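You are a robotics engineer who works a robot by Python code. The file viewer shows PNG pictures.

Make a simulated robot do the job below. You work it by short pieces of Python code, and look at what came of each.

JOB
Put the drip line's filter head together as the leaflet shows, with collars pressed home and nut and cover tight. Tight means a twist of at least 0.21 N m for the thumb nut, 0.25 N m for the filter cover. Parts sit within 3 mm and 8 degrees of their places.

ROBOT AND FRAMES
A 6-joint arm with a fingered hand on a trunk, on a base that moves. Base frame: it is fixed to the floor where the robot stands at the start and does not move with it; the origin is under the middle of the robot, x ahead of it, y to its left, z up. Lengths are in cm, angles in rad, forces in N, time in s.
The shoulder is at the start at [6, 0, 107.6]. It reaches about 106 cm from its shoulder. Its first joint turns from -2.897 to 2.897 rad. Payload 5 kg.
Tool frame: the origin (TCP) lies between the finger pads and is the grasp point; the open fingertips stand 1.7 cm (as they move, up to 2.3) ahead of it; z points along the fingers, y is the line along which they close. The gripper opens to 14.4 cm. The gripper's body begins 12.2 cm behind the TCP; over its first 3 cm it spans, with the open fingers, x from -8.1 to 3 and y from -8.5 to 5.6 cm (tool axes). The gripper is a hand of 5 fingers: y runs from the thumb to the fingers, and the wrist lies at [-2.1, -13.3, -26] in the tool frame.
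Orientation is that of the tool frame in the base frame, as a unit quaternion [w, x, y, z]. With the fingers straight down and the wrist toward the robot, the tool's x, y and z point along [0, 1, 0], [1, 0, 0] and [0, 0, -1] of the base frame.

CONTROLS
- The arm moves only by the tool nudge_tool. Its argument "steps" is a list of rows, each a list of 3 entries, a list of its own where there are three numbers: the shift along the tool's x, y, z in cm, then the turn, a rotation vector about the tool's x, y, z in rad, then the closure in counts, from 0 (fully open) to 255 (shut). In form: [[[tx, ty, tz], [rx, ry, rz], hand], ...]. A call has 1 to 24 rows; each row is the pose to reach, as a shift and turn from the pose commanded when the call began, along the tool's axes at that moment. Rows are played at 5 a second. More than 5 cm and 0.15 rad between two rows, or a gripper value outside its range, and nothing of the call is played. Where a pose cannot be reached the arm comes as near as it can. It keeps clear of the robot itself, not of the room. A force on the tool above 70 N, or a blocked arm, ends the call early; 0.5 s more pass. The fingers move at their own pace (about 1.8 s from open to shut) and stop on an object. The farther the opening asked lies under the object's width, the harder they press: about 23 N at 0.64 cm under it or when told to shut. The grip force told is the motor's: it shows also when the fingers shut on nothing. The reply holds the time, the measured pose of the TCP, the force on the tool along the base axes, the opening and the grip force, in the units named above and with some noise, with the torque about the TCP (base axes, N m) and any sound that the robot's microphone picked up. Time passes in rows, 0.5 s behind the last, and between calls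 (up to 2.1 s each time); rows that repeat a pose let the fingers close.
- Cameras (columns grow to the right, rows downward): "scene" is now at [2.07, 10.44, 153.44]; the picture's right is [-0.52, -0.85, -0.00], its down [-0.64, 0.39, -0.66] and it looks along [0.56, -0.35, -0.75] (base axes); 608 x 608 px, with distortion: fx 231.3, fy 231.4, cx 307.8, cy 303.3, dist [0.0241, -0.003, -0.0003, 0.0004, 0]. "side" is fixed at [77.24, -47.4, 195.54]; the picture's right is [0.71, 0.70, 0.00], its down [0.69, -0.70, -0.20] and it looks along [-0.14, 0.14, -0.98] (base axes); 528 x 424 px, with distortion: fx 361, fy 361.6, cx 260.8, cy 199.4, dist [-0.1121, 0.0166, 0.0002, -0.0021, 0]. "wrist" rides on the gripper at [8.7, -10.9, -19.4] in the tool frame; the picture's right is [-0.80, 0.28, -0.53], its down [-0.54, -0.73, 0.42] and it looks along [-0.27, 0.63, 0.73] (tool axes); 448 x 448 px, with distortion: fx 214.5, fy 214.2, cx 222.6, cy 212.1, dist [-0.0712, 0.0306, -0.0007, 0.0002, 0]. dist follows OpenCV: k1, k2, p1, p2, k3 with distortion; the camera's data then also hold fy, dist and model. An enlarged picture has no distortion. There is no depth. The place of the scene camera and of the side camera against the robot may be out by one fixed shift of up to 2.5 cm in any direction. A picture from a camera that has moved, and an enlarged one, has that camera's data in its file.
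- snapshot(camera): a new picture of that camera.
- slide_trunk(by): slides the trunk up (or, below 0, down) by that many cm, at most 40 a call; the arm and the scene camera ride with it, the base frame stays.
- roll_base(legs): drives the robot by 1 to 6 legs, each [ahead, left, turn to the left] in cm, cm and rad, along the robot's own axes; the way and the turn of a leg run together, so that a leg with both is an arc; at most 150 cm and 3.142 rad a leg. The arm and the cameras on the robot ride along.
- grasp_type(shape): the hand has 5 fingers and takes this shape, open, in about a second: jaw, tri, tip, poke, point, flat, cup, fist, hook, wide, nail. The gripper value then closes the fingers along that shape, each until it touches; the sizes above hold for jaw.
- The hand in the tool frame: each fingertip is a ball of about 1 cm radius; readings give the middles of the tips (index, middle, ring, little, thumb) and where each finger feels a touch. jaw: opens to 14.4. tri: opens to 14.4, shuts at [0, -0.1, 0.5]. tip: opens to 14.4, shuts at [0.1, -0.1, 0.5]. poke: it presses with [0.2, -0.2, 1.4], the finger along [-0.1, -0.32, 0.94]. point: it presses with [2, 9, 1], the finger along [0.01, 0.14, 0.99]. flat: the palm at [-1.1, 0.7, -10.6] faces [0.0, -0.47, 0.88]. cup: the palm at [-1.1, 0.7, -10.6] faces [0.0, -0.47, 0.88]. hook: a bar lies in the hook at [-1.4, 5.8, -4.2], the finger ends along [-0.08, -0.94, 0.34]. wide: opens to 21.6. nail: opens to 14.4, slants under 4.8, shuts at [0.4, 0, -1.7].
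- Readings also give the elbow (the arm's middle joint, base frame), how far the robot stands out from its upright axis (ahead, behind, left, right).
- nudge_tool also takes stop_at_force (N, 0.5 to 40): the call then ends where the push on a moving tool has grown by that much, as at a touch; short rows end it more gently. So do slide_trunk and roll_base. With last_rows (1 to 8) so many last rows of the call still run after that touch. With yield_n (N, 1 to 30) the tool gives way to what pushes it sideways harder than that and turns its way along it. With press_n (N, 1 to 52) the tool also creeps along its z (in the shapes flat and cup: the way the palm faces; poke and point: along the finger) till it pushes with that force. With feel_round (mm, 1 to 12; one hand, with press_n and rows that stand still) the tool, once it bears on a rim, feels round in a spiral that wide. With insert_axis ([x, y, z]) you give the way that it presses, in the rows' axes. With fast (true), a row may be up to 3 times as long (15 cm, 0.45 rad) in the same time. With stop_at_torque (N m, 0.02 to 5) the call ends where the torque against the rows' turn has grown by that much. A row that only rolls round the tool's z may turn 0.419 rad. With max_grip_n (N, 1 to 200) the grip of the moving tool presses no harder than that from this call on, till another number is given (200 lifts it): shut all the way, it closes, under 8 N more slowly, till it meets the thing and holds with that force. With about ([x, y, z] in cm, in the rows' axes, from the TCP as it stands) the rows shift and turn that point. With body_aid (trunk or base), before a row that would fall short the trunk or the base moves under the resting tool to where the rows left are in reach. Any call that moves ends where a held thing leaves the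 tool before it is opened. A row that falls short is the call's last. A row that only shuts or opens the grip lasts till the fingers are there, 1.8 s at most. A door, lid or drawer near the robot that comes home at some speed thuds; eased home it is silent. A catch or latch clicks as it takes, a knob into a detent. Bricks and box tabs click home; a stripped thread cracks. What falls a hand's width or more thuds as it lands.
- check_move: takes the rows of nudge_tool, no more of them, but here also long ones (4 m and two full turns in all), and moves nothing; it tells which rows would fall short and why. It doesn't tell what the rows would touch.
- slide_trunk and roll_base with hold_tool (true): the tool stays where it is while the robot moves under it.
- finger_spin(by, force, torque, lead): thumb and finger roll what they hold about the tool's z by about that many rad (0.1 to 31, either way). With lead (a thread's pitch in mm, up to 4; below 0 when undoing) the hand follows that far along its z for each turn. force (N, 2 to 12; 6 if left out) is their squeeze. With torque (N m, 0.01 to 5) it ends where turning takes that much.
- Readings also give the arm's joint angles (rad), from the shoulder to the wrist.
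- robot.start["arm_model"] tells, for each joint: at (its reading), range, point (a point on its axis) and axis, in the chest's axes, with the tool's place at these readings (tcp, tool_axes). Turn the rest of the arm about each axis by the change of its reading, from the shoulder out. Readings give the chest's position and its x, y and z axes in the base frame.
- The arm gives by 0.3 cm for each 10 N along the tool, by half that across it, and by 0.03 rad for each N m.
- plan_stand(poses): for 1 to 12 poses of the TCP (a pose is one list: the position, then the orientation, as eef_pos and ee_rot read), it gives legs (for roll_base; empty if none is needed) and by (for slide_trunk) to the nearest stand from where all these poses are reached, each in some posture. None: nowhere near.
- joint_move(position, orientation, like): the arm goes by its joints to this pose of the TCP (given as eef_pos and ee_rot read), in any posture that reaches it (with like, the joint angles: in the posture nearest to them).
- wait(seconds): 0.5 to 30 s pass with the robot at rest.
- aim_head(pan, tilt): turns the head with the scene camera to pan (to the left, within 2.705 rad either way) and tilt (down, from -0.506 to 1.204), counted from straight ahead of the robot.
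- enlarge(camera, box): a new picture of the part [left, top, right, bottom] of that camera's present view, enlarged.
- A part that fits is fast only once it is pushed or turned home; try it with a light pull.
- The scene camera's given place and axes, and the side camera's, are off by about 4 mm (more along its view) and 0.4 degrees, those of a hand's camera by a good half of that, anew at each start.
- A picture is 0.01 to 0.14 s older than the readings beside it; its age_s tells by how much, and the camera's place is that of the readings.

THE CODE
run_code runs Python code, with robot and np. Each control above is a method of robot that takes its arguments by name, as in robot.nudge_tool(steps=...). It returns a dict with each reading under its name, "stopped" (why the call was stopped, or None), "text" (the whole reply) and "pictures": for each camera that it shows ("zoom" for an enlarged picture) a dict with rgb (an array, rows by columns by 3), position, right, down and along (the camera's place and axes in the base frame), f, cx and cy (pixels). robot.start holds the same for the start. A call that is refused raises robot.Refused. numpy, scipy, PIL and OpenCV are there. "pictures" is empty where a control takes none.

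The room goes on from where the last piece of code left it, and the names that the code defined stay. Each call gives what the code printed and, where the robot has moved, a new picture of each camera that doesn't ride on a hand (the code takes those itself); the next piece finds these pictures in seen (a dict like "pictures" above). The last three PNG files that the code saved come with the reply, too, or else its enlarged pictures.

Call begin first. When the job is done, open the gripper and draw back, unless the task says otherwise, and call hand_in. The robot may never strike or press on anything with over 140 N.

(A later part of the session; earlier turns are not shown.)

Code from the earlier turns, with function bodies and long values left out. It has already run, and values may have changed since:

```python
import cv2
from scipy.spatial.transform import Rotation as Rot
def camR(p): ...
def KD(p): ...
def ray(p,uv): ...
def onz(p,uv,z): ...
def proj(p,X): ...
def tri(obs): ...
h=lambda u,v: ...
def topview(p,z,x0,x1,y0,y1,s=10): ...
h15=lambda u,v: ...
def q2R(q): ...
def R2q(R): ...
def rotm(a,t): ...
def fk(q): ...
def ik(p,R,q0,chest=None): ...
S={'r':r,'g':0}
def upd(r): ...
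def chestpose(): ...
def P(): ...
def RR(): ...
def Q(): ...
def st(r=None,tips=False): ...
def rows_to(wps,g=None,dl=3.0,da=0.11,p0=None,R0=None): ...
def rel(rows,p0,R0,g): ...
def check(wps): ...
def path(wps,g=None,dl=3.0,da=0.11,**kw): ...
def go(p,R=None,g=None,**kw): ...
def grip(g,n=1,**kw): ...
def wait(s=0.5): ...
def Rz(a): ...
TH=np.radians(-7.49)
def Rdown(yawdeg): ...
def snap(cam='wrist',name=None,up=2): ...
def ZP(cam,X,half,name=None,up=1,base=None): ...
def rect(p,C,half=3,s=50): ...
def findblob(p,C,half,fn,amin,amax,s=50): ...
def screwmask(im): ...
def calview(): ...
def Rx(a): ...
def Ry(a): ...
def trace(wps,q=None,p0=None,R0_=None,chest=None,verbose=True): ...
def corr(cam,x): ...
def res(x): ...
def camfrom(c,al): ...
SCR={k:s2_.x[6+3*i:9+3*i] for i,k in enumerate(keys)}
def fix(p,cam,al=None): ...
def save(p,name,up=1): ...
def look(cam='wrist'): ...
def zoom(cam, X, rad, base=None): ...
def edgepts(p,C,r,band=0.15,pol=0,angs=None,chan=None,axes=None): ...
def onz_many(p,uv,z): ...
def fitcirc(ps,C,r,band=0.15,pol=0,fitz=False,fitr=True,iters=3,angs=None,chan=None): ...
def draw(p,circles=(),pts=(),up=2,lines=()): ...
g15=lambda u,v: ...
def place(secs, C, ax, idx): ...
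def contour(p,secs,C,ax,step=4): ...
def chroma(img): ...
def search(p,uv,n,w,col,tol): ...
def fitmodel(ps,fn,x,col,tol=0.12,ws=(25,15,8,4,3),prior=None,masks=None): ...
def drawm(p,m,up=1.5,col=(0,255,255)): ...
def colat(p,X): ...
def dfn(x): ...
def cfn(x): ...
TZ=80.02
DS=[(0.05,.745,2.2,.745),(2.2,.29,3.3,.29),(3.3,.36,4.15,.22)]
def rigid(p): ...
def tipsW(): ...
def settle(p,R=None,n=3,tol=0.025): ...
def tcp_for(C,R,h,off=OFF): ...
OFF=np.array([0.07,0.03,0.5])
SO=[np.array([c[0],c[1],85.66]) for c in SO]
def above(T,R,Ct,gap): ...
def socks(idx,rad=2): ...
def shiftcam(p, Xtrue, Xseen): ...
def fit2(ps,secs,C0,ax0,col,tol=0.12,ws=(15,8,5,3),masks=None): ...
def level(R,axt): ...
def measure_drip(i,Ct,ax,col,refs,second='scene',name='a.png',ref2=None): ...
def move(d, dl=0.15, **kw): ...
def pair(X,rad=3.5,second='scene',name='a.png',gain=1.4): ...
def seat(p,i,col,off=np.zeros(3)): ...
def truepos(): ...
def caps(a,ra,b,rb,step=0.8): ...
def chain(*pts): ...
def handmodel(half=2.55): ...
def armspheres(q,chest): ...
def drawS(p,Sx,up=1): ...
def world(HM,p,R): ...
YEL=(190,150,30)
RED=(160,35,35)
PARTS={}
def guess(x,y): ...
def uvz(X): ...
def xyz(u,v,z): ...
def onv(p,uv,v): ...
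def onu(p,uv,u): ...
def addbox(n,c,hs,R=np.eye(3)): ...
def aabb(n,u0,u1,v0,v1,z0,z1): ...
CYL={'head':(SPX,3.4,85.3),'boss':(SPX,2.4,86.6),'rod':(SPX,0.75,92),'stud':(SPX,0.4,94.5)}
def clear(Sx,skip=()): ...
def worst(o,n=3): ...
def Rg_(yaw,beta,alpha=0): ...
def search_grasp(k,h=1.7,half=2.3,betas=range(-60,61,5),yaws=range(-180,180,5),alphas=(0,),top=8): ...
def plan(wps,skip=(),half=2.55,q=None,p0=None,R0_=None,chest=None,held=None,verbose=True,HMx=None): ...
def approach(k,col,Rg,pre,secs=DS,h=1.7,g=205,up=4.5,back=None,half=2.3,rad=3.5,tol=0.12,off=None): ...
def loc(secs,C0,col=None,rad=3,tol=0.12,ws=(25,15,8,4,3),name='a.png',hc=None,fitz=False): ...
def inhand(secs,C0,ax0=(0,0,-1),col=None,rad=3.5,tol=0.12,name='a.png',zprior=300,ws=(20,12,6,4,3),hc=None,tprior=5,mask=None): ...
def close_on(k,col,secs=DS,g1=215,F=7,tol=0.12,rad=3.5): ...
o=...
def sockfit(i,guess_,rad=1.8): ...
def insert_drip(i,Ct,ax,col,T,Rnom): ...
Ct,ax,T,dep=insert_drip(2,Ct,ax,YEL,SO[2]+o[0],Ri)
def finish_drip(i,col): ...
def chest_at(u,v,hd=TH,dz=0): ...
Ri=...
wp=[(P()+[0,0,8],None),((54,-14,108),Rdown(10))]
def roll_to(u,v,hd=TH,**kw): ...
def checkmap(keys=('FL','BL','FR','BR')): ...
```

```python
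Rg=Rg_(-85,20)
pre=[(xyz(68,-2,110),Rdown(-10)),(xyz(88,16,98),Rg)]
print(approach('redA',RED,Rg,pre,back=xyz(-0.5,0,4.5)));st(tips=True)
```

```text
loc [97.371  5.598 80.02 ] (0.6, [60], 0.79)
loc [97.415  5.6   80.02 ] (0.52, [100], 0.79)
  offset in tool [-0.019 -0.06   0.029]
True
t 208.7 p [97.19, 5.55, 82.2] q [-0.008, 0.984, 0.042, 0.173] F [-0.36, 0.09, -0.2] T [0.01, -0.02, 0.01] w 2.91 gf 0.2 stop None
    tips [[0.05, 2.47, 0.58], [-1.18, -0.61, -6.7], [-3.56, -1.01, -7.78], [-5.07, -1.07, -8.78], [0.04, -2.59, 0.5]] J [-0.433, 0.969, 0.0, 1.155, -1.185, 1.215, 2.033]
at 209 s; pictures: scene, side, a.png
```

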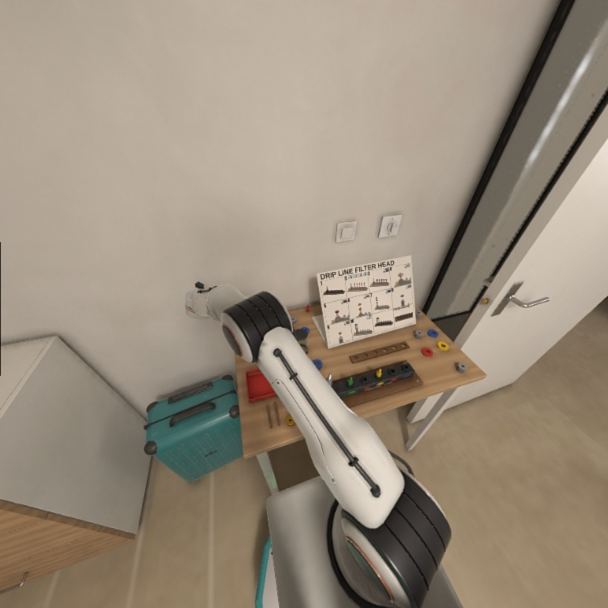

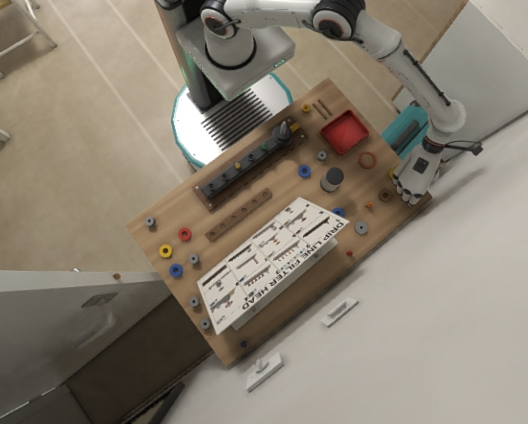

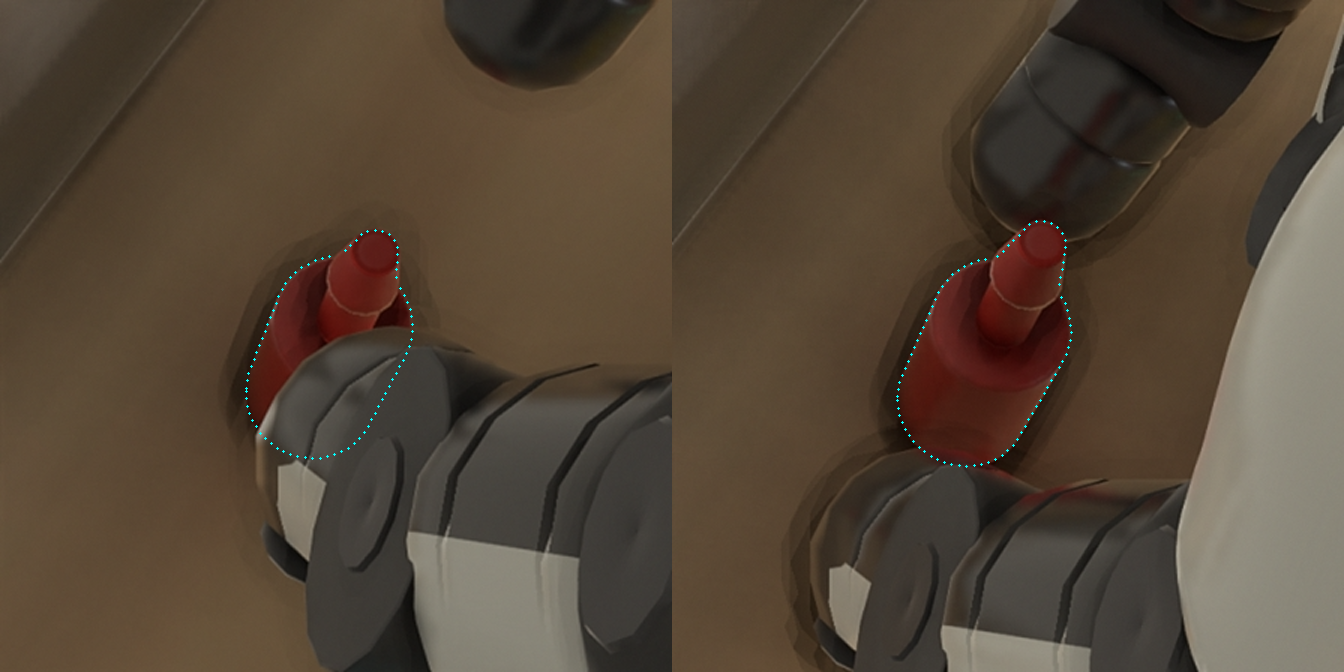

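```python
def carry_drip(k,col,i,Ct,ax,via,Ri):
    CYL.pop(k,None)
    wp=via+[(above(SO[i],Ri,Ct,9),Ri)]
    held=np.array([np.r_[Ct+ax*0.75,0.8]])
    if not plan(wp+[(above(SO[i],Ri,Ct,0.3),Ri)],skip=('so%d'%i,),half=1.6,held=held): print('NOT RUN');return None
    r=path(wp,dl=2.5)
    if r['stopped']: return None
    wait(.5);b=look();o,ims0=socks([i])
    go(above(SO[i]+o[0],Ri,Ct,2.5),Ri,dl=1.2);wait(.5);st(tips=True)
    Ct,ax=inhand(DS,Ct,ax,col,name=None);im1=S['im']
    o2,ims=socks([i]);save(np.hstack([im1]+ims0+ims),'a.png',0.9);return Ct,ax,SO[i]+o[0],SO[i]+o2[0]
Ct,ax=close_on('redA',RED);save(S['im'],'b.png')
if S['r']['grasp_force']>4 and S['r']['gripper_width']>0.6:
    move(xyz(-0.3,0,2.5),dl=0.7);Ri=Rg_(15,20)
    out=carry_drip('redA',RED,1,Ct,ax,[(xyz(88,16,99),None),(xyz(70,-2,108),Rg_(-10,20))],Ri)
```

```text
t 211.8 p [97.19, 5.55, 82.2] q [-0.008, 0.984, 0.042, 0.173] F [-0.09, 0.0, 0.12] T [0.0, 0.0, 0.01] w 1.05 gf 7.0 stop None
    {'touch': [[0.03, 0.7, 0.52], None, None, None, [0.05, -0.77, 0.44]], "joints allow a turn about the tool's z of": [0.698, -1.396]}
    tips [[0.12, 1.46, 0.69], [-1.13, -0.6, -8.11], [-3.51, -0.9, -9.31], [-5.25, -0.85, -9.89], [-0.03, -1.78, 0.46]] J [-0.433, 0.969, 0.0, 1.155, -1.185, 1.215, 2.033]
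inhand C [-0.508 -0.101  2.135] ax [ 0.343  0.058 -0.938] tilt deg 3.4 (0.44, [68], 0.84)
0 ok  err 0.0 step 0.05 J6 1.24 marg 1.00 hand [('wall', 4.2), ('table', 6.4), ('brown', 7.1)] arm [('wall', 12.5), ('stud', 22.9)] [-0.45  0.53  1.46 -1.17  1.34  1.89]
1 ok  err 0.0 step 0.32 J6 0.46 marg 0.43 hand [('leaflet', 11.6), ('wall', 11.6), ('cover', 12.7)] arm [('wall', 20.8), ('stud', 26.4)] [ 0.34 -0.15  2.1   0.48  0.86 -0.82]
2 ok  err 0.0 step 0.12 J6 0.90 marg 0.37 hand [('d0n', 7.5), ('d2n', 7.5), ('d0', 9.0)] arm [('stud', 26.4), ('rod', 27.1)] [ 0.92  0.06  2.17  0.38  1.4  -2.  ]
3 ok  err 0.0 step 0.04 J6 1.22 marg 0.34 hand [('bar', 1.4), ('d2n', 2.9), ('d2', 3.0)] arm [('d2n', 19.5), ('so4', 20.3)] [ 0.92  0.23  2.22  0.53  1.22 -2.12]
sock 1 [0.033 0.016] 0.001
t 223.1 p [50.55, -23.74, 90.55] q [-0.137, 0.598, 0.783, 0.106] F [0.05, -0.27, 0.19] T [0.0, -0.04, -0.01] w 1.09 gf 6.9 stop None
    {'touch': [[0.06, 0.64, 0.47], None, None, None, [0.12, -0.81, 0.41]]}
    tips [[0.14, 1.4, 0.62], [-1.24, -0.32, -8.29], [-3.56, -0.61, -9.3], [-5.35, -0.65, -9.94], [-0.03, -1.78, 0.46]] J [0.911, 0.178, 0.0, 2.218, 0.492, 1.262, -2.084]
inhand C [-0.514 -0.149  2.13 ] ax [ 0.344  0.046 -0.938] tilt deg 2.5 (0.38, [66], 0.89)
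sock 1 [ 0.275 -0.073] 0.031
at 223 s; pictures: scene, side, b.png, a.png
```

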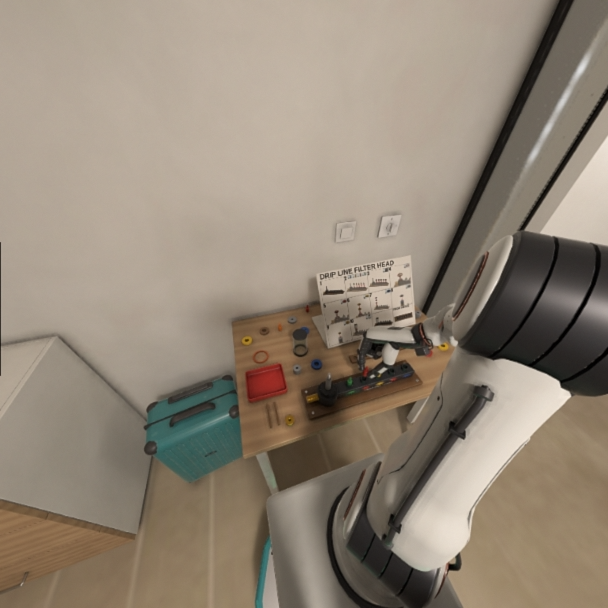

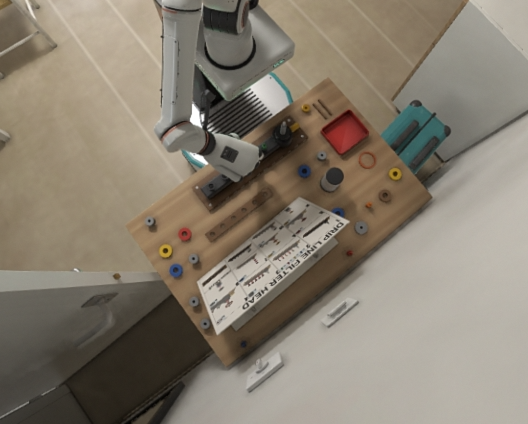

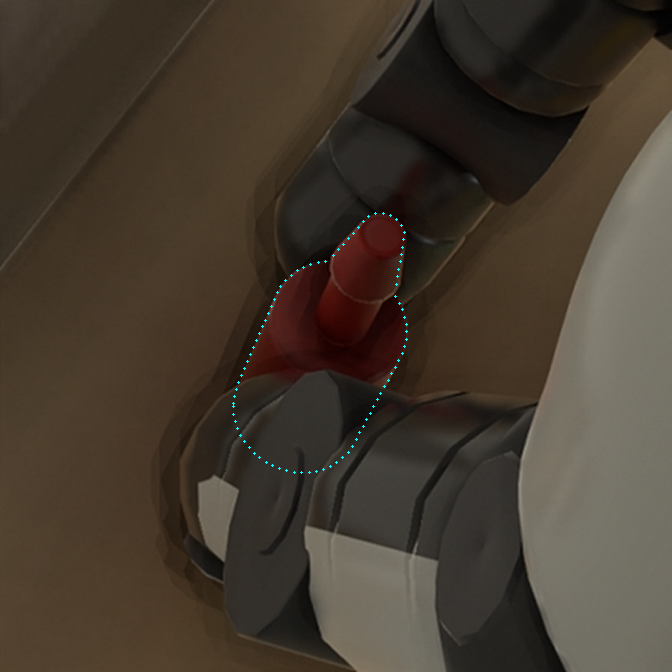

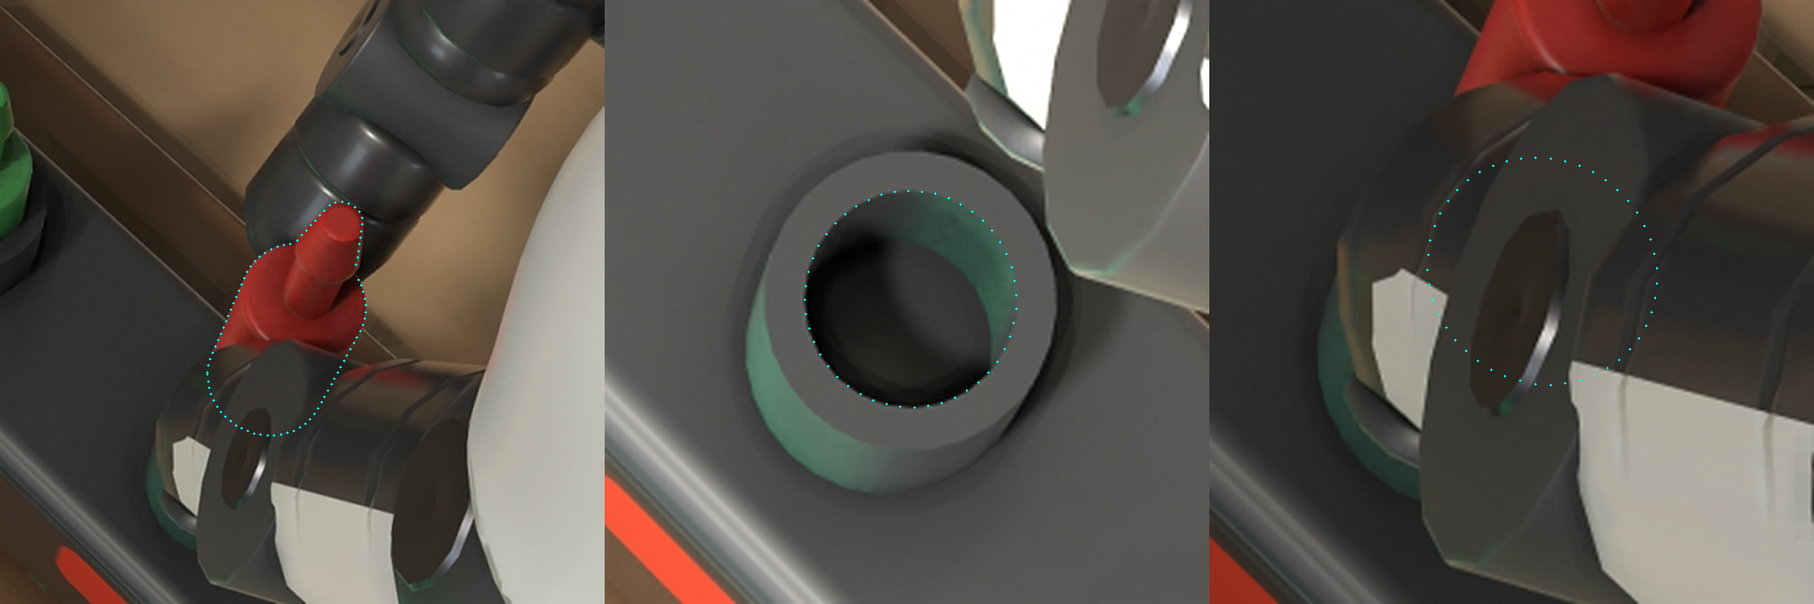

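```python
def bossfit(p,j,off0=np.zeros(3),band=0.2):
    # outline of a socket's boss (dark on dark): top rim, outer edge
    C,r,e=fitcirc([p],SO[j]+off0,1.09,band=band,pol=0,fitr=False,iters=4);return C-SO[j],e
def measure2(i,Ct,ax,col,ref,off0,filled=True,name='a.png'):
    b=look();pr=rigid(zoom('wrist',SO[ref],2,b))
    if filled: off,e=bossfit(pr,ref,off0)
    else: C,r,e=fitcirc([pr],SO[ref]+off0,0.795,band=0.25,pol=1,fitr=False,iters=4);off=C-SO[ref]
    T=SO[i]+off;print('  ref off',off,round(e,3))
    Ct,ax=inhand(DS,Ct,ax,col,name=None,ws=(10,6,4,3));pw=S['lastp'];imw=S['im']
    Cw=P()+RR()@Ct;print('  wrist: to go',T-Cw)
    p2=zoom('scene',T+[0,0,2],4)
    C,r_,e=fitcirc([p2],T,0.795,band=0.4,pol=1,fitr=False,iters=5);C,r_,e2=fitcirc([p2],C,1.09,band=0.1,pol=0,fitr=False,iters=2);print('  scene off',C-T,round(e,3),round(e2,3))
    p2=shiftcam(p2,T,C)
    axw=RR()@ax;fn=lambda x:(DS,np.r_[x[:2],Cw[2]],Rot.from_rotvec([x[2],x[3],0]).apply(axw));x0=np.r_[Cw[:2],0,0]
    x,e=fitmodel([p2],fn,x0,col,ws=(15,8,5,3),prior=lambda y:(y-x0)*3);m=fn(x);print('  scene: to go',T-m[1],'ax',m[2],'wrist ax',axw,e)
    G_=lambda im,g:np.clip(im*g,0,255).astype(np.uint8)
    save(np.hstack([imw,cv2.resize(G_(draw(dict(p2,rgb=drawm(p2,m,1)),[(T,.795),(T,1.09)],up=1),1.5),(672,672)),G_(draw(pr,[(SO[ref]+off,1.09)],up=1.5),2.0)]),name,0.9)
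    return Ct,ax,T,T-Cw,T-m[1]
Ct,ax,T,_=out
Ri=level(Ri,ax);go(above(T,Ri,Ct,0.9),Ri,dl=0.6);wait(.5)
Ct,ax,T,dw,ds=measure2(1,Ct,ax,RED,0,T-SO[1])
```

```text
ref off [-0.006  0.032  0.   ] 0.016
inhand C [-0.513 -0.15   2.13 ] ax [ 0.343  0.046 -0.938] tilt deg 0.4 (0.26, [66], 0.89)
  wrist: to go [-0.089  0.086 -0.988]
  scene off [ 0.123 -0.077  0.   ] 0.004 0.01
  scene: to go [-0.13   0.004 -0.988] ax [-0.015 -0.001  1.   ] wrist ax [0.006 0.005 1.   ] (0.51, [74], 0.85)
at 225 s; pictures: scene, side, a.png
```

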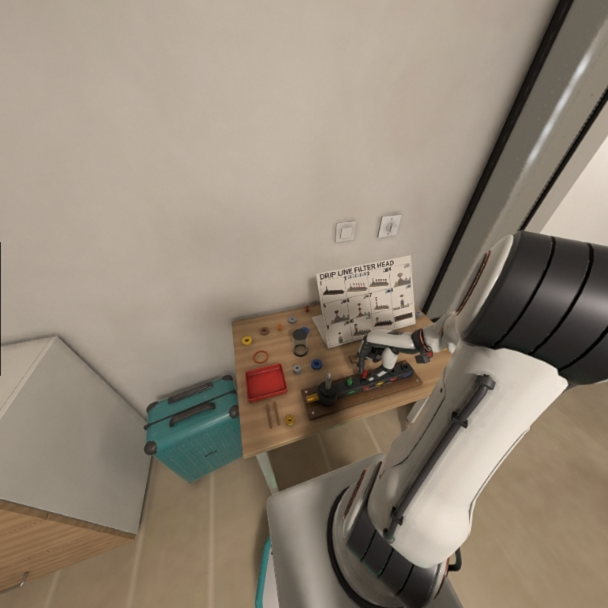

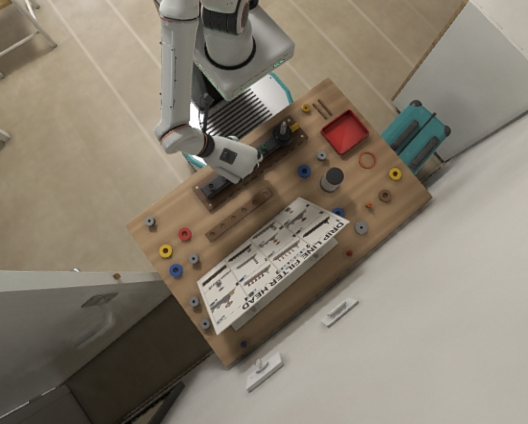

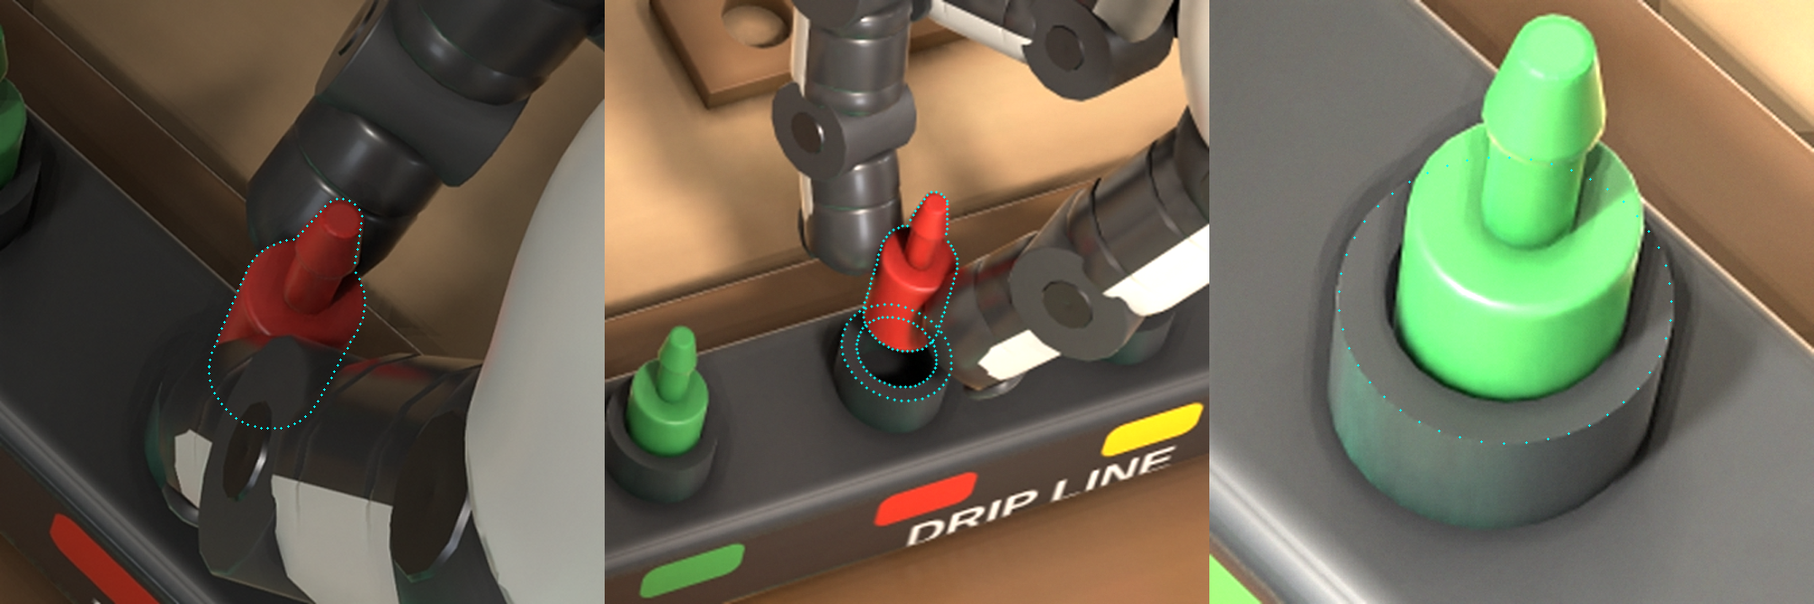

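```python
def plunge(d,depth=1.05,F=2.2,pregap=0.3,dl=0.1):
    tgt=P()+d;z0=tgt[2]
    move(d+[0,0,pregap],dl=0.2);e=tgt-P();print('  left',e)
    r=move([e[0]*0.7,e[1]*0.7,0],dl=0.2) if np.linalg.norm(e[:2])>0.06 else None
    e=tgt-P();r=move([0,0,e[2]-depth],dl=dl,stop_at_force=F);stp=r['stopped'];wait(.5);st()
    dep=z0-P()[2];print('  depth',round(dep,2),'xy err',(P()-tgt)[:2],'stopped' if stp else '');return dep,tgt
dep,tgt=plunge((dw+ds)/2)
_=pair(T+[0,0,1])
```

```text
left [ 0.071  0.075 -0.228]
t 228.0 p [50.67, -23.92, 88.0] q [-0.125, 0.598, 0.783, 0.121] F [-0.06, -0.39, -0.21] T [0.04, 0.03, 0.02] w 1.14 gf 7.3 stop None
    {'touch': [[0.14, 0.62, 0.5], None, None, None, [0.07, -0.93, 0.44]]}
  depth -0.16 xy err [ 0.009 -0.025] stopped
at 228 s; pictures: scene, side, a.png
```

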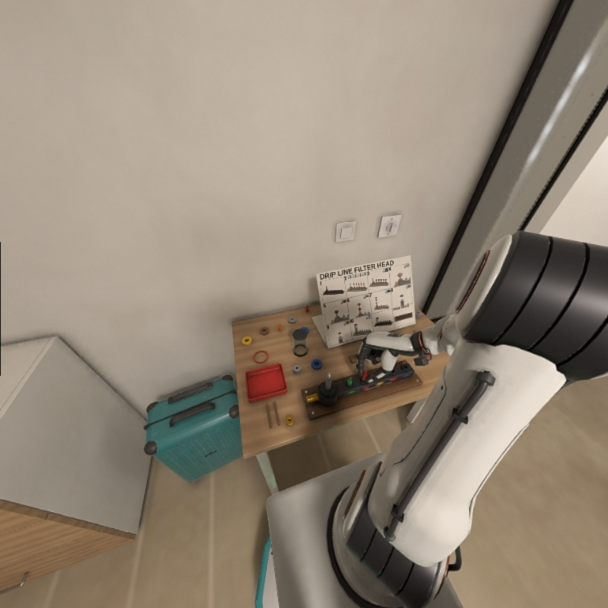

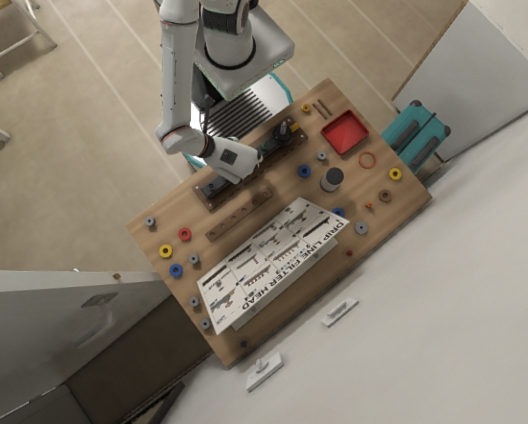

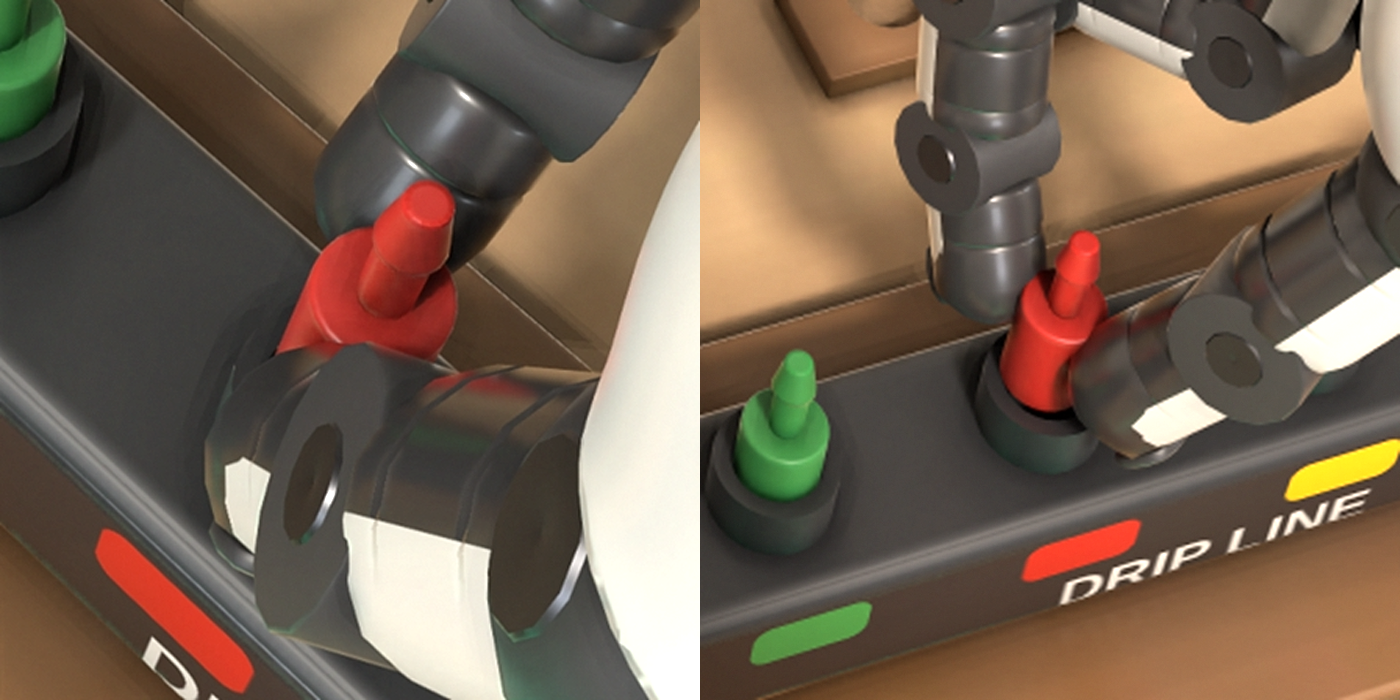

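```python
Ct,ax,T,dw,ds=measure2(1,Ct,ax,RED,0,T-SO[1])
```

```text
ref off [-0.043 -0.01   0.   ] 0.016
inhand C [-0.493 -0.173  2.136] ax [ 0.34   0.04  -0.939] tilt deg 0.0 (0.06, [65], 0.89)
  wrist: to go [ 0.002  0.01  -0.158]
  scene off [ 0.159 -0.032  0.   ] 0.024 0.009
  scene: to go [-0.056 -0.084 -0.158] ax [-0.026 -0.004  1.   ] wrist ax [-0.  0.  1.] (0.49, [77], 0.84)
at 228 s; pictures: a.png
```

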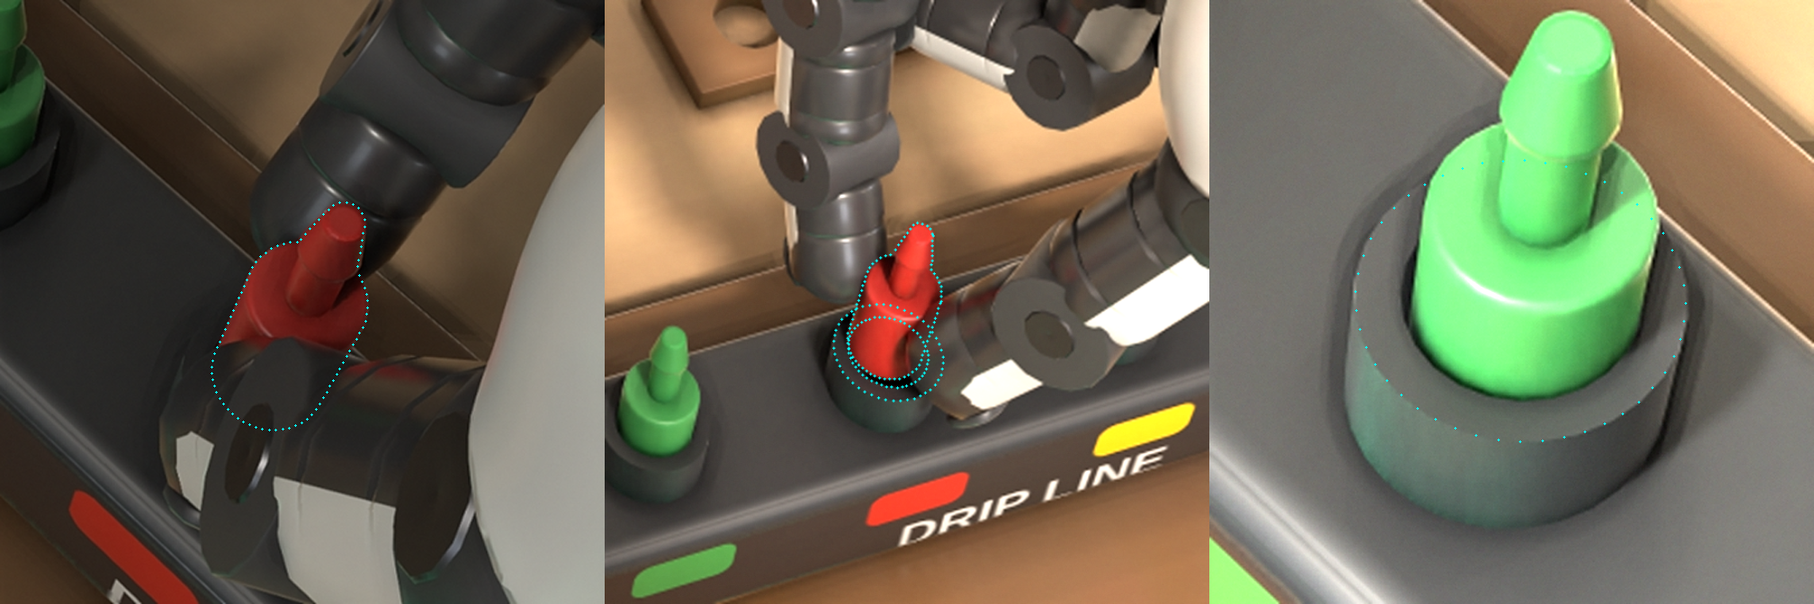

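```python
tgt=P()+[-0.08,-0.07,-0.1]
move([-0.08,-0.07,0.05],dl=0.2);print(tgt-P())
r=move([0,0,-1.15],dl=0.1,stop_at_force=2.5);print(r['stopped']);wait(.5);st();print('depth',tgt[2]-P()[2],(P()-tgt)[:2])
_=pair(T+[0,0,1])
```

```text
[-0.07 -0.07 -0.14]
None
t 231.6 p [50.59, -24.01, 86.92] q [-0.125, 0.598, 0.782, 0.121] F [-0.82, 0.85, 0.94] T [-0.02, 0.02, 0.02] w 1.14 gf 6.6 stop None
    {'touch': [[0.06, 0.57, 0.6], None, None, None, [0.04, -0.96, 0.5]]}
depth 0.980000000000004 [ 0.   -0.02]
at 232 s; pictures: scene, side, a.png
```

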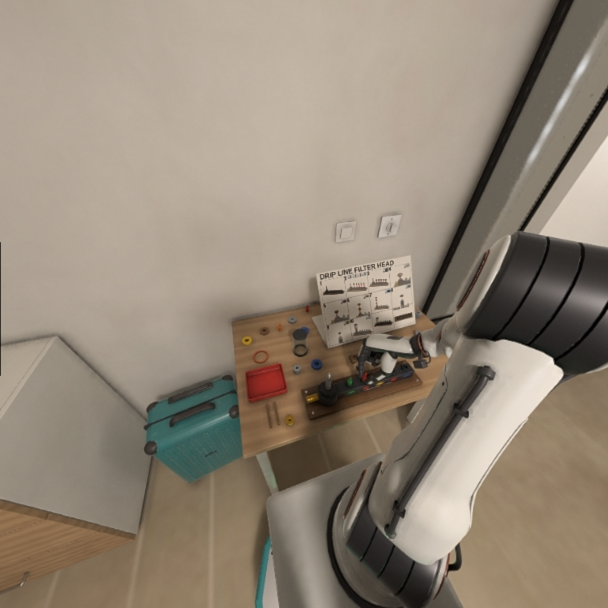

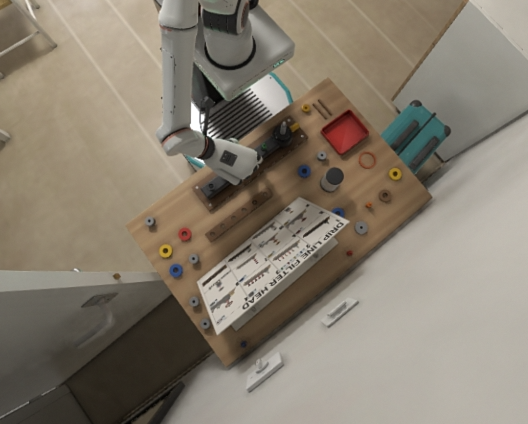

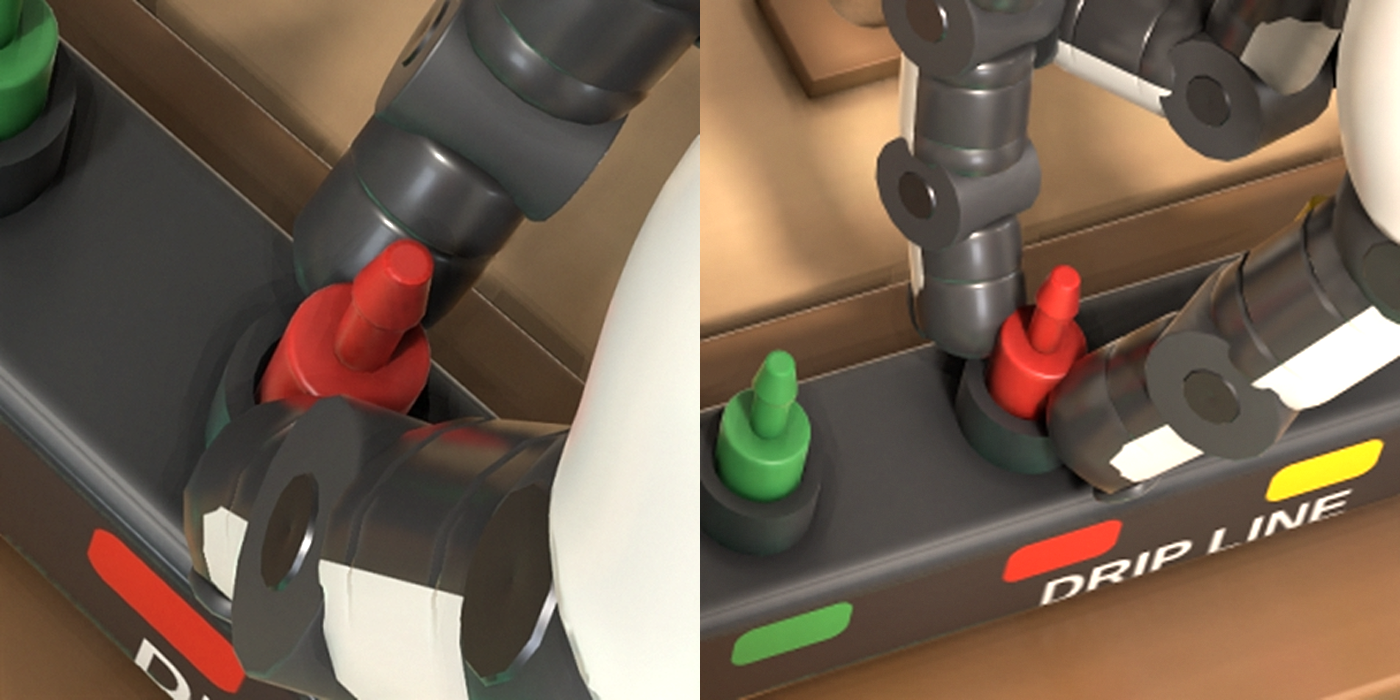

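```python
def finish_drip(i,col,extra=0.2):
    r=move([0,0,-extra],dl=0.1,stop_at_force=2.5);st()
    grip(205,2);move([0,0,5.5],dl=1.0);wait(.5)
    pw,p2=pair(SO[i]+[0,0,1])
    off,e=bossfit(p2,i,band=0.3);print('seat z (scene)',seat(shiftcam(p2,SO[i],SO[i]+off),i,col))
    CYL['d%d'%i]=(SO[i],0.75,86.7);CYL['d%dn'%i]=(SO[i],0.37,88.7)
finish_drip(1,RED)
def best_dir(k,Rg,half=2.3,h=1.7,L=(3,6,9,12)):
    # two-leg retreats from the grasp: first leg d1, then d2; scored by least clearance
    HMx=np.vstack([handmodel(half)[0],[[-2.1,-13.3,-26,6.8]]]);tipmask=HMx[:,2]>-1.0;tg=tcp_for(PARTS[k],Rg,h)
    C=PARTS[k];body=np.array([np.r_[C+[0,0,z],0.75] for z in (0.7,1.45)]+[np.r_[C+[0,0,z],0.37] for z in (2.6,3.2,3.8)])
    def c(d):
        W=world(HMx,tg+d,Rg);o=clear(W,skip=(k,'table'));t=clear(W[~tipmask])['table']+0.7
        own=(np.linalg.norm(W[:,None,:3]-body[None,:,:3],axis=2)-W[:,None,3]-body[None,:,3]).min()
        return min(min(o.values()),t),own
    return c,tg
for Rn in [(-100,25),(-105,25),(-95,22),(-110,28)]:
    Rg=Rg_(*Rn);c,tg=best_dir('redB',Rg);res=[]
    for du in (-3,-2,-1,0,1):
        for dv in (0,0.4,0.8):
            for dz in (1,2,3,4):
                d1=xyz(du,dv,dz);a=[c(d1*t) for t in (0,.25,.5,.75,1)]
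                if min(x[1] for x in a)<0.35: continue
                for d2 in [xyz(0,8,0),xyz(0,8,2),xyz(1,8,2),xyz(1,8,4)]:
                    b_=[c(d1+d2*t) for t in np.linspace(0.1,1,10)]
                    res.append((round(min(min(x[0] for x in a+b_),min(x[1] for x in b_)+1.2),2),round(min(x[1] for x in b_),2),(du,dv,dz),uvz(d2).round(0)))
    res.sort(key=lambda x:-x[0]);print(Rn,res[:3])
```

```text
t 232.8 p [50.8, -23.97, 86.91] q [-0.125, 0.598, 0.782, 0.121] F [-1.4, 0.8, 2.3] T [0.02, 0.01, 0.01] w 1.1 gf 7.8 stop stopped in row 2: the force on the tool changed by as much as was asked; the commanded pose now lies on the row's line, as far along as the tool got
    {'touch': [[0.07, 0.62, 0.61], None, None, None, [-0.02, -0.95, 0.58]], "joints allow a turn about the tool's z of": [0.873, -0.873], 'stopped in row 2': "the force on the tool changed by as much as was asked; the commanded pose now lies on the row's line, as far along as the tool got"}
seat z (scene) (np.float64(84.5836698807996), (2.0, [84], 0.36))
(-100, 25) [(np.float64(1.83), np.float64(1.06), (1, 0, 4), array([0., 8., 2.])), (np.float64(1.83), np.float64(0.95), (1, 0.4, 4), array([0., 8., 2.])), (np.float64(1.83), np.float64(0.89), (1, 0.8, 4), array([0., 8., 2.]))]
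(-105, 25) [(np.float64(1.79), np.float64(0.74), (-2, 0.8, 1), array([1., 8., 4.])), (np.float64(1.79), np.float64(0.82), (0, 0.4, 4), array([0., 8., 2.])), (np.float64(1.79), np.float64(0.74), (0, 0.8, 4), array([0., 8., 2.]))]
(-95, 22) [(np.float64(1.65), np.float64(0.65), (1, 0, 4), array([0., 8., 0.])), (np.float64(1.65), np.float64(1.14), (1, 0, 4), array([0., 8., 2.])), (np.float64(1.65), np.float64(0.68), (1, 0.4, 4), array([0., 8., 0.]))]
(-110, 28) [(np.float64(1.94), np.float64(0.95), (0, 0, 4), array([0., 8., 2.])), (np.float64(1.94), np.float64(0.85), (0, 0.4, 4), array([0., 8., 2.])), (np.float64(1.94), np.float64(0.77), (0, 0.8, 4), array([0., 8., 2.]))]
at 237 s; pictures: scene, side, a.png
```

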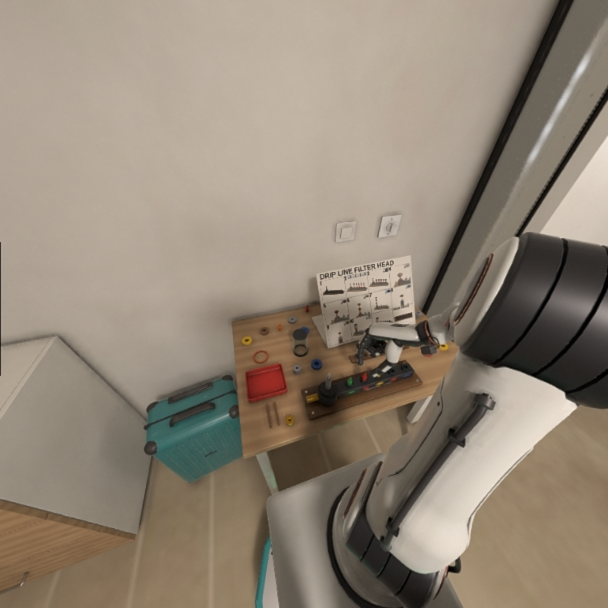

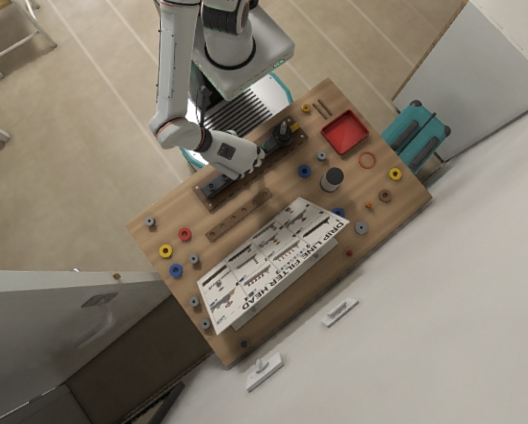

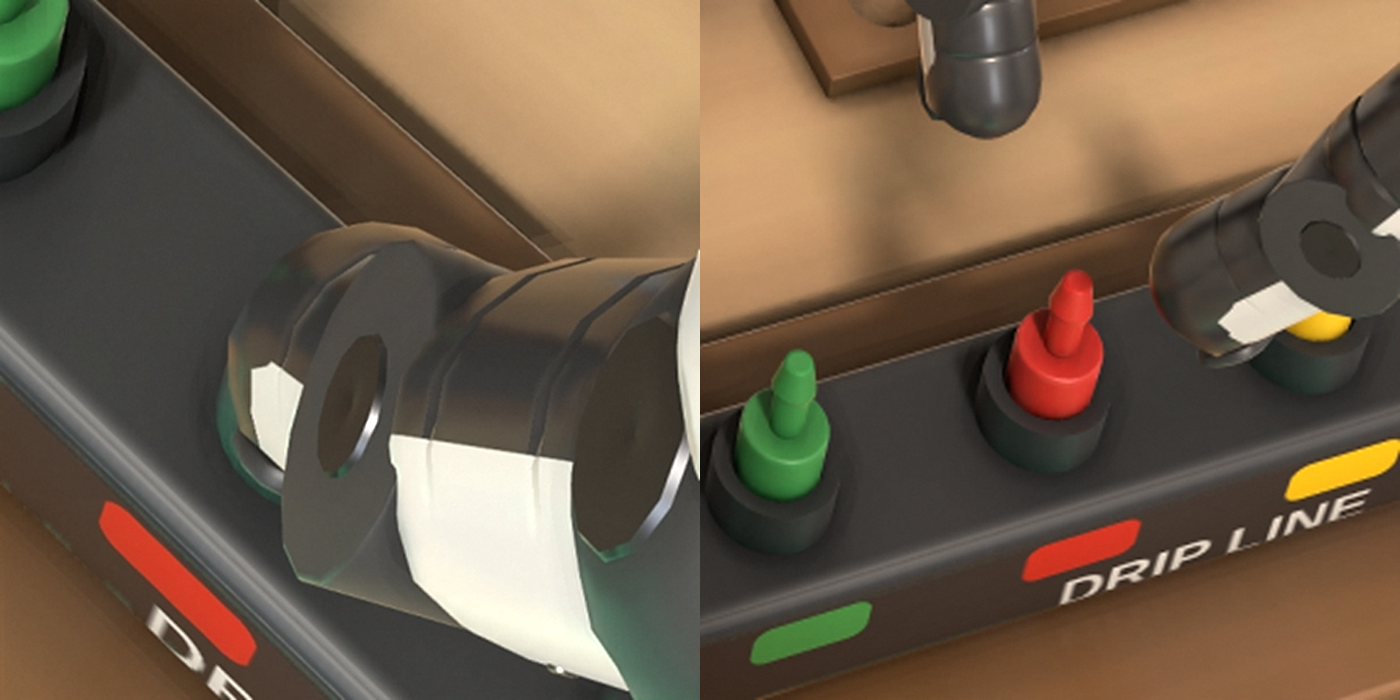

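```python
Rg=Rg_(-104,25);tg=tcp_for(PARTS['redB'],Rg,1.7);back=xyz(0.6,0,4.2)
pre=[(P()+[0,0,9],None),(xyz(70,-2,108),Rg_(-10,20)),(xyz(88,10,100),Rg),(tg+back+xyz(0,9,2.2),Rg)]
if plan(pre+[(tg+back,Rg),(tg,Rg)],skip=('redB',),half=2.3):
    r=path(pre[:-1],g=205);r=go(*pre[-1],dl=1.5,stop_at_force=8);wait(.5)
    C=loc(DS,PARTS['redB'],RED,rad=3.5,name='b.png')
    if np.linalg.norm(C-PARTS['redB'])<0.5 and not r['stopped']:
        print(approach('redB',RED,Rg,[],back=back));st(tips=True)
```

```text
0 ok  err 0.0 step 0.04 J6 1.36 marg 0.36 hand [('d1n', 4.2), ('d2n', 5.5), ('d0n', 5.6)] arm [('d2n', 24.7), ('so4', 25.7)] [ 0.93  0.    2.13  0.35  1.52 -2.  ]
1 ok  err 0.0 step 0.12 J6 0.86 marg 0.39 hand [('stud', 10.9), ('d1n', 11.6), ('d0n', 12.3)] arm [('stud', 26.7), ('rod', 27.3)] [ 0.33 -0.15  2.09  0.48  0.86 -0.81]
2 ok  err 0.0 step 0.31 J6 0.44 marg 0.41 hand [('wall', 9.4), ('leaflet', 10.9), ('cover', 12.4)] arm [('wall', 16.8), ('stud', 25.9)] [-0.41  0.57  1.4  -1.25  1.54  2.07]
3 ok  err 0.0 step 0.04 J6 1.25 marg 0.85 hand [('wall', 1.4), ('plate', 6.4), ('leaflet', 6.8)] arm [('wall', 8.8), ('leaflet', 17.8)] [-0.19  0.82  1.28 -1.23  1.25  2.15]
4 ok  err 0.0 step 0.03 J6 1.09 marg 0.83 hand [('wall', 1.4), ('leaflet', 2.0), ('gus1', 3.0)] arm [('leaflet', 8.7), ('wall', 8.8)] [-0.06  0.82  1.34 -1.24  1.09  2.17]
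5 ok  err 0.0 step 0.03 J6 1.04 marg 0.73 hand [('wall', 1.6), ('table', 2.2), ('foot', 2.5)] arm [('leaflet', 8.5), ('wall', 9.0)] [-0.06  0.87  1.37 -1.27  1.04  2.27]
loc [ 93.646 -23.233  80.02 ] (0.49, [45], 0.96)
loc [ 93.56  -23.174  80.02 ] (0.52, [39], 0.71)
CHECK
False
t 256.1 p [93.66, -22.96, 86.3] q [0.024, 0.969, -0.12, 0.216] F [0.39, -0.13, 0.04] T [0.01, 0.01, -0.01] w 3.0 gf 0.0 stop None
    tips [[0.14, 2.53, 0.54], [-1.24, -0.51, -6.71], [-3.59, -0.96, -7.94], [-5.12, -1.12, -8.8], [0.06, -2.46, 0.38]] J [-0.059, 0.813, 0.0, 1.356, -1.236, 1.087, 2.182]
at 256 s; pictures: scene, side, b.png, a.png
```

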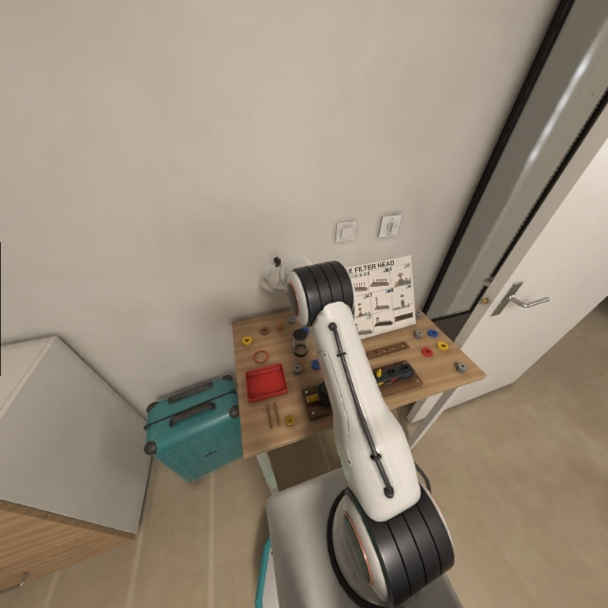

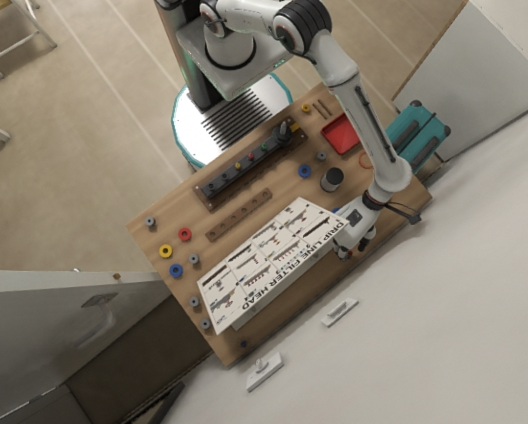

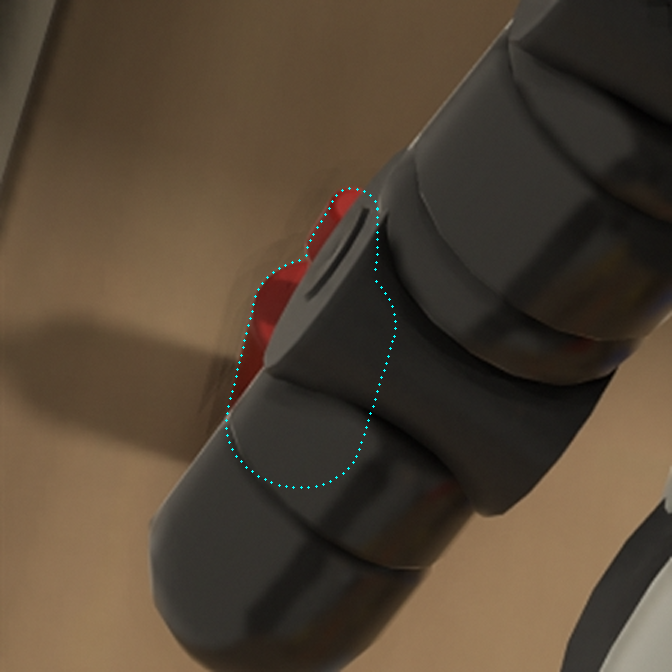

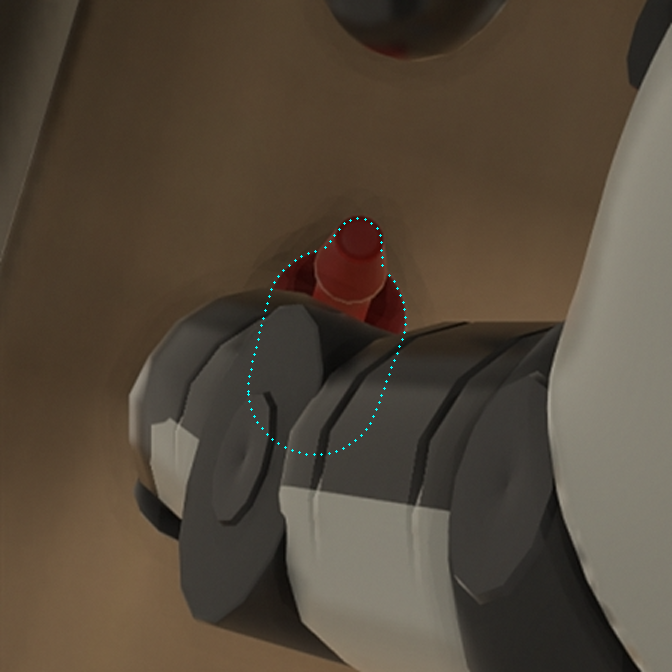

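```python
def descend(k,col,Rg,secs=DS,h=1.7,rad=3.5,tol=0.12,off=None,lim=0.13):
    off=OFF if off is None else off
    C=PARTS[k];tg=tcp_for(C,Rg,h,off)
    r=go(tg,Rg,dl=0.6,stop_at_force=3.5);wait(.5)
    if r['stopped']: print(r['stopped']);st();pair(C,rad);return False
    for i in range(3):
        C=loc(secs,C,col,rad=rad,tol=tol,name=None,ws=(15,8,4,3));d=tcp_for(C,RR(),h,off)-P();print('  offset in tool',RR().T@d)
        if np.linalg.norm(d)<lim or i==2 or np.linalg.norm(d)>0.8: break
        move(d,dl=0.3);wait(.5)
    PARTS[k]=C;save(S['im'],'a.png');return np.linalg.norm(d)<0.25
PARTS['redB']=np.array([93.55,-23.15,TZ])
print(descend('redB',RED,Rg));st(tips=True)
```

```text
loc [ 93.559 -23.221  80.02 ] (0.53, [98], 0.75)
  offset in tool [-0.063 -0.098 -0.067]
loc [ 93.525 -23.264  80.02 ] (0.53, [107], 0.74)
  offset in tool [ 0.031 -0.019 -0.012]
True
t 259.6 p [93.24, -23.18, 82.12] q [0.028, 0.969, -0.119, 0.214] F [0.5, -0.28, 0.09] T [0.0, 0.0, 0.03] w 3.0 gf 0.0 stop None
    tips [[0.14, 2.53, 0.54], [-1.24, -0.51, -6.71], [-3.59, -0.96, -7.94], [-5.12, -1.12, -8.8], [0.06, -2.46, 0.38]] J [-0.061, 0.873, 0.0, 1.367, -1.274, 1.047, 2.265]
at 260 s; pictures: scene, side, a.png
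```

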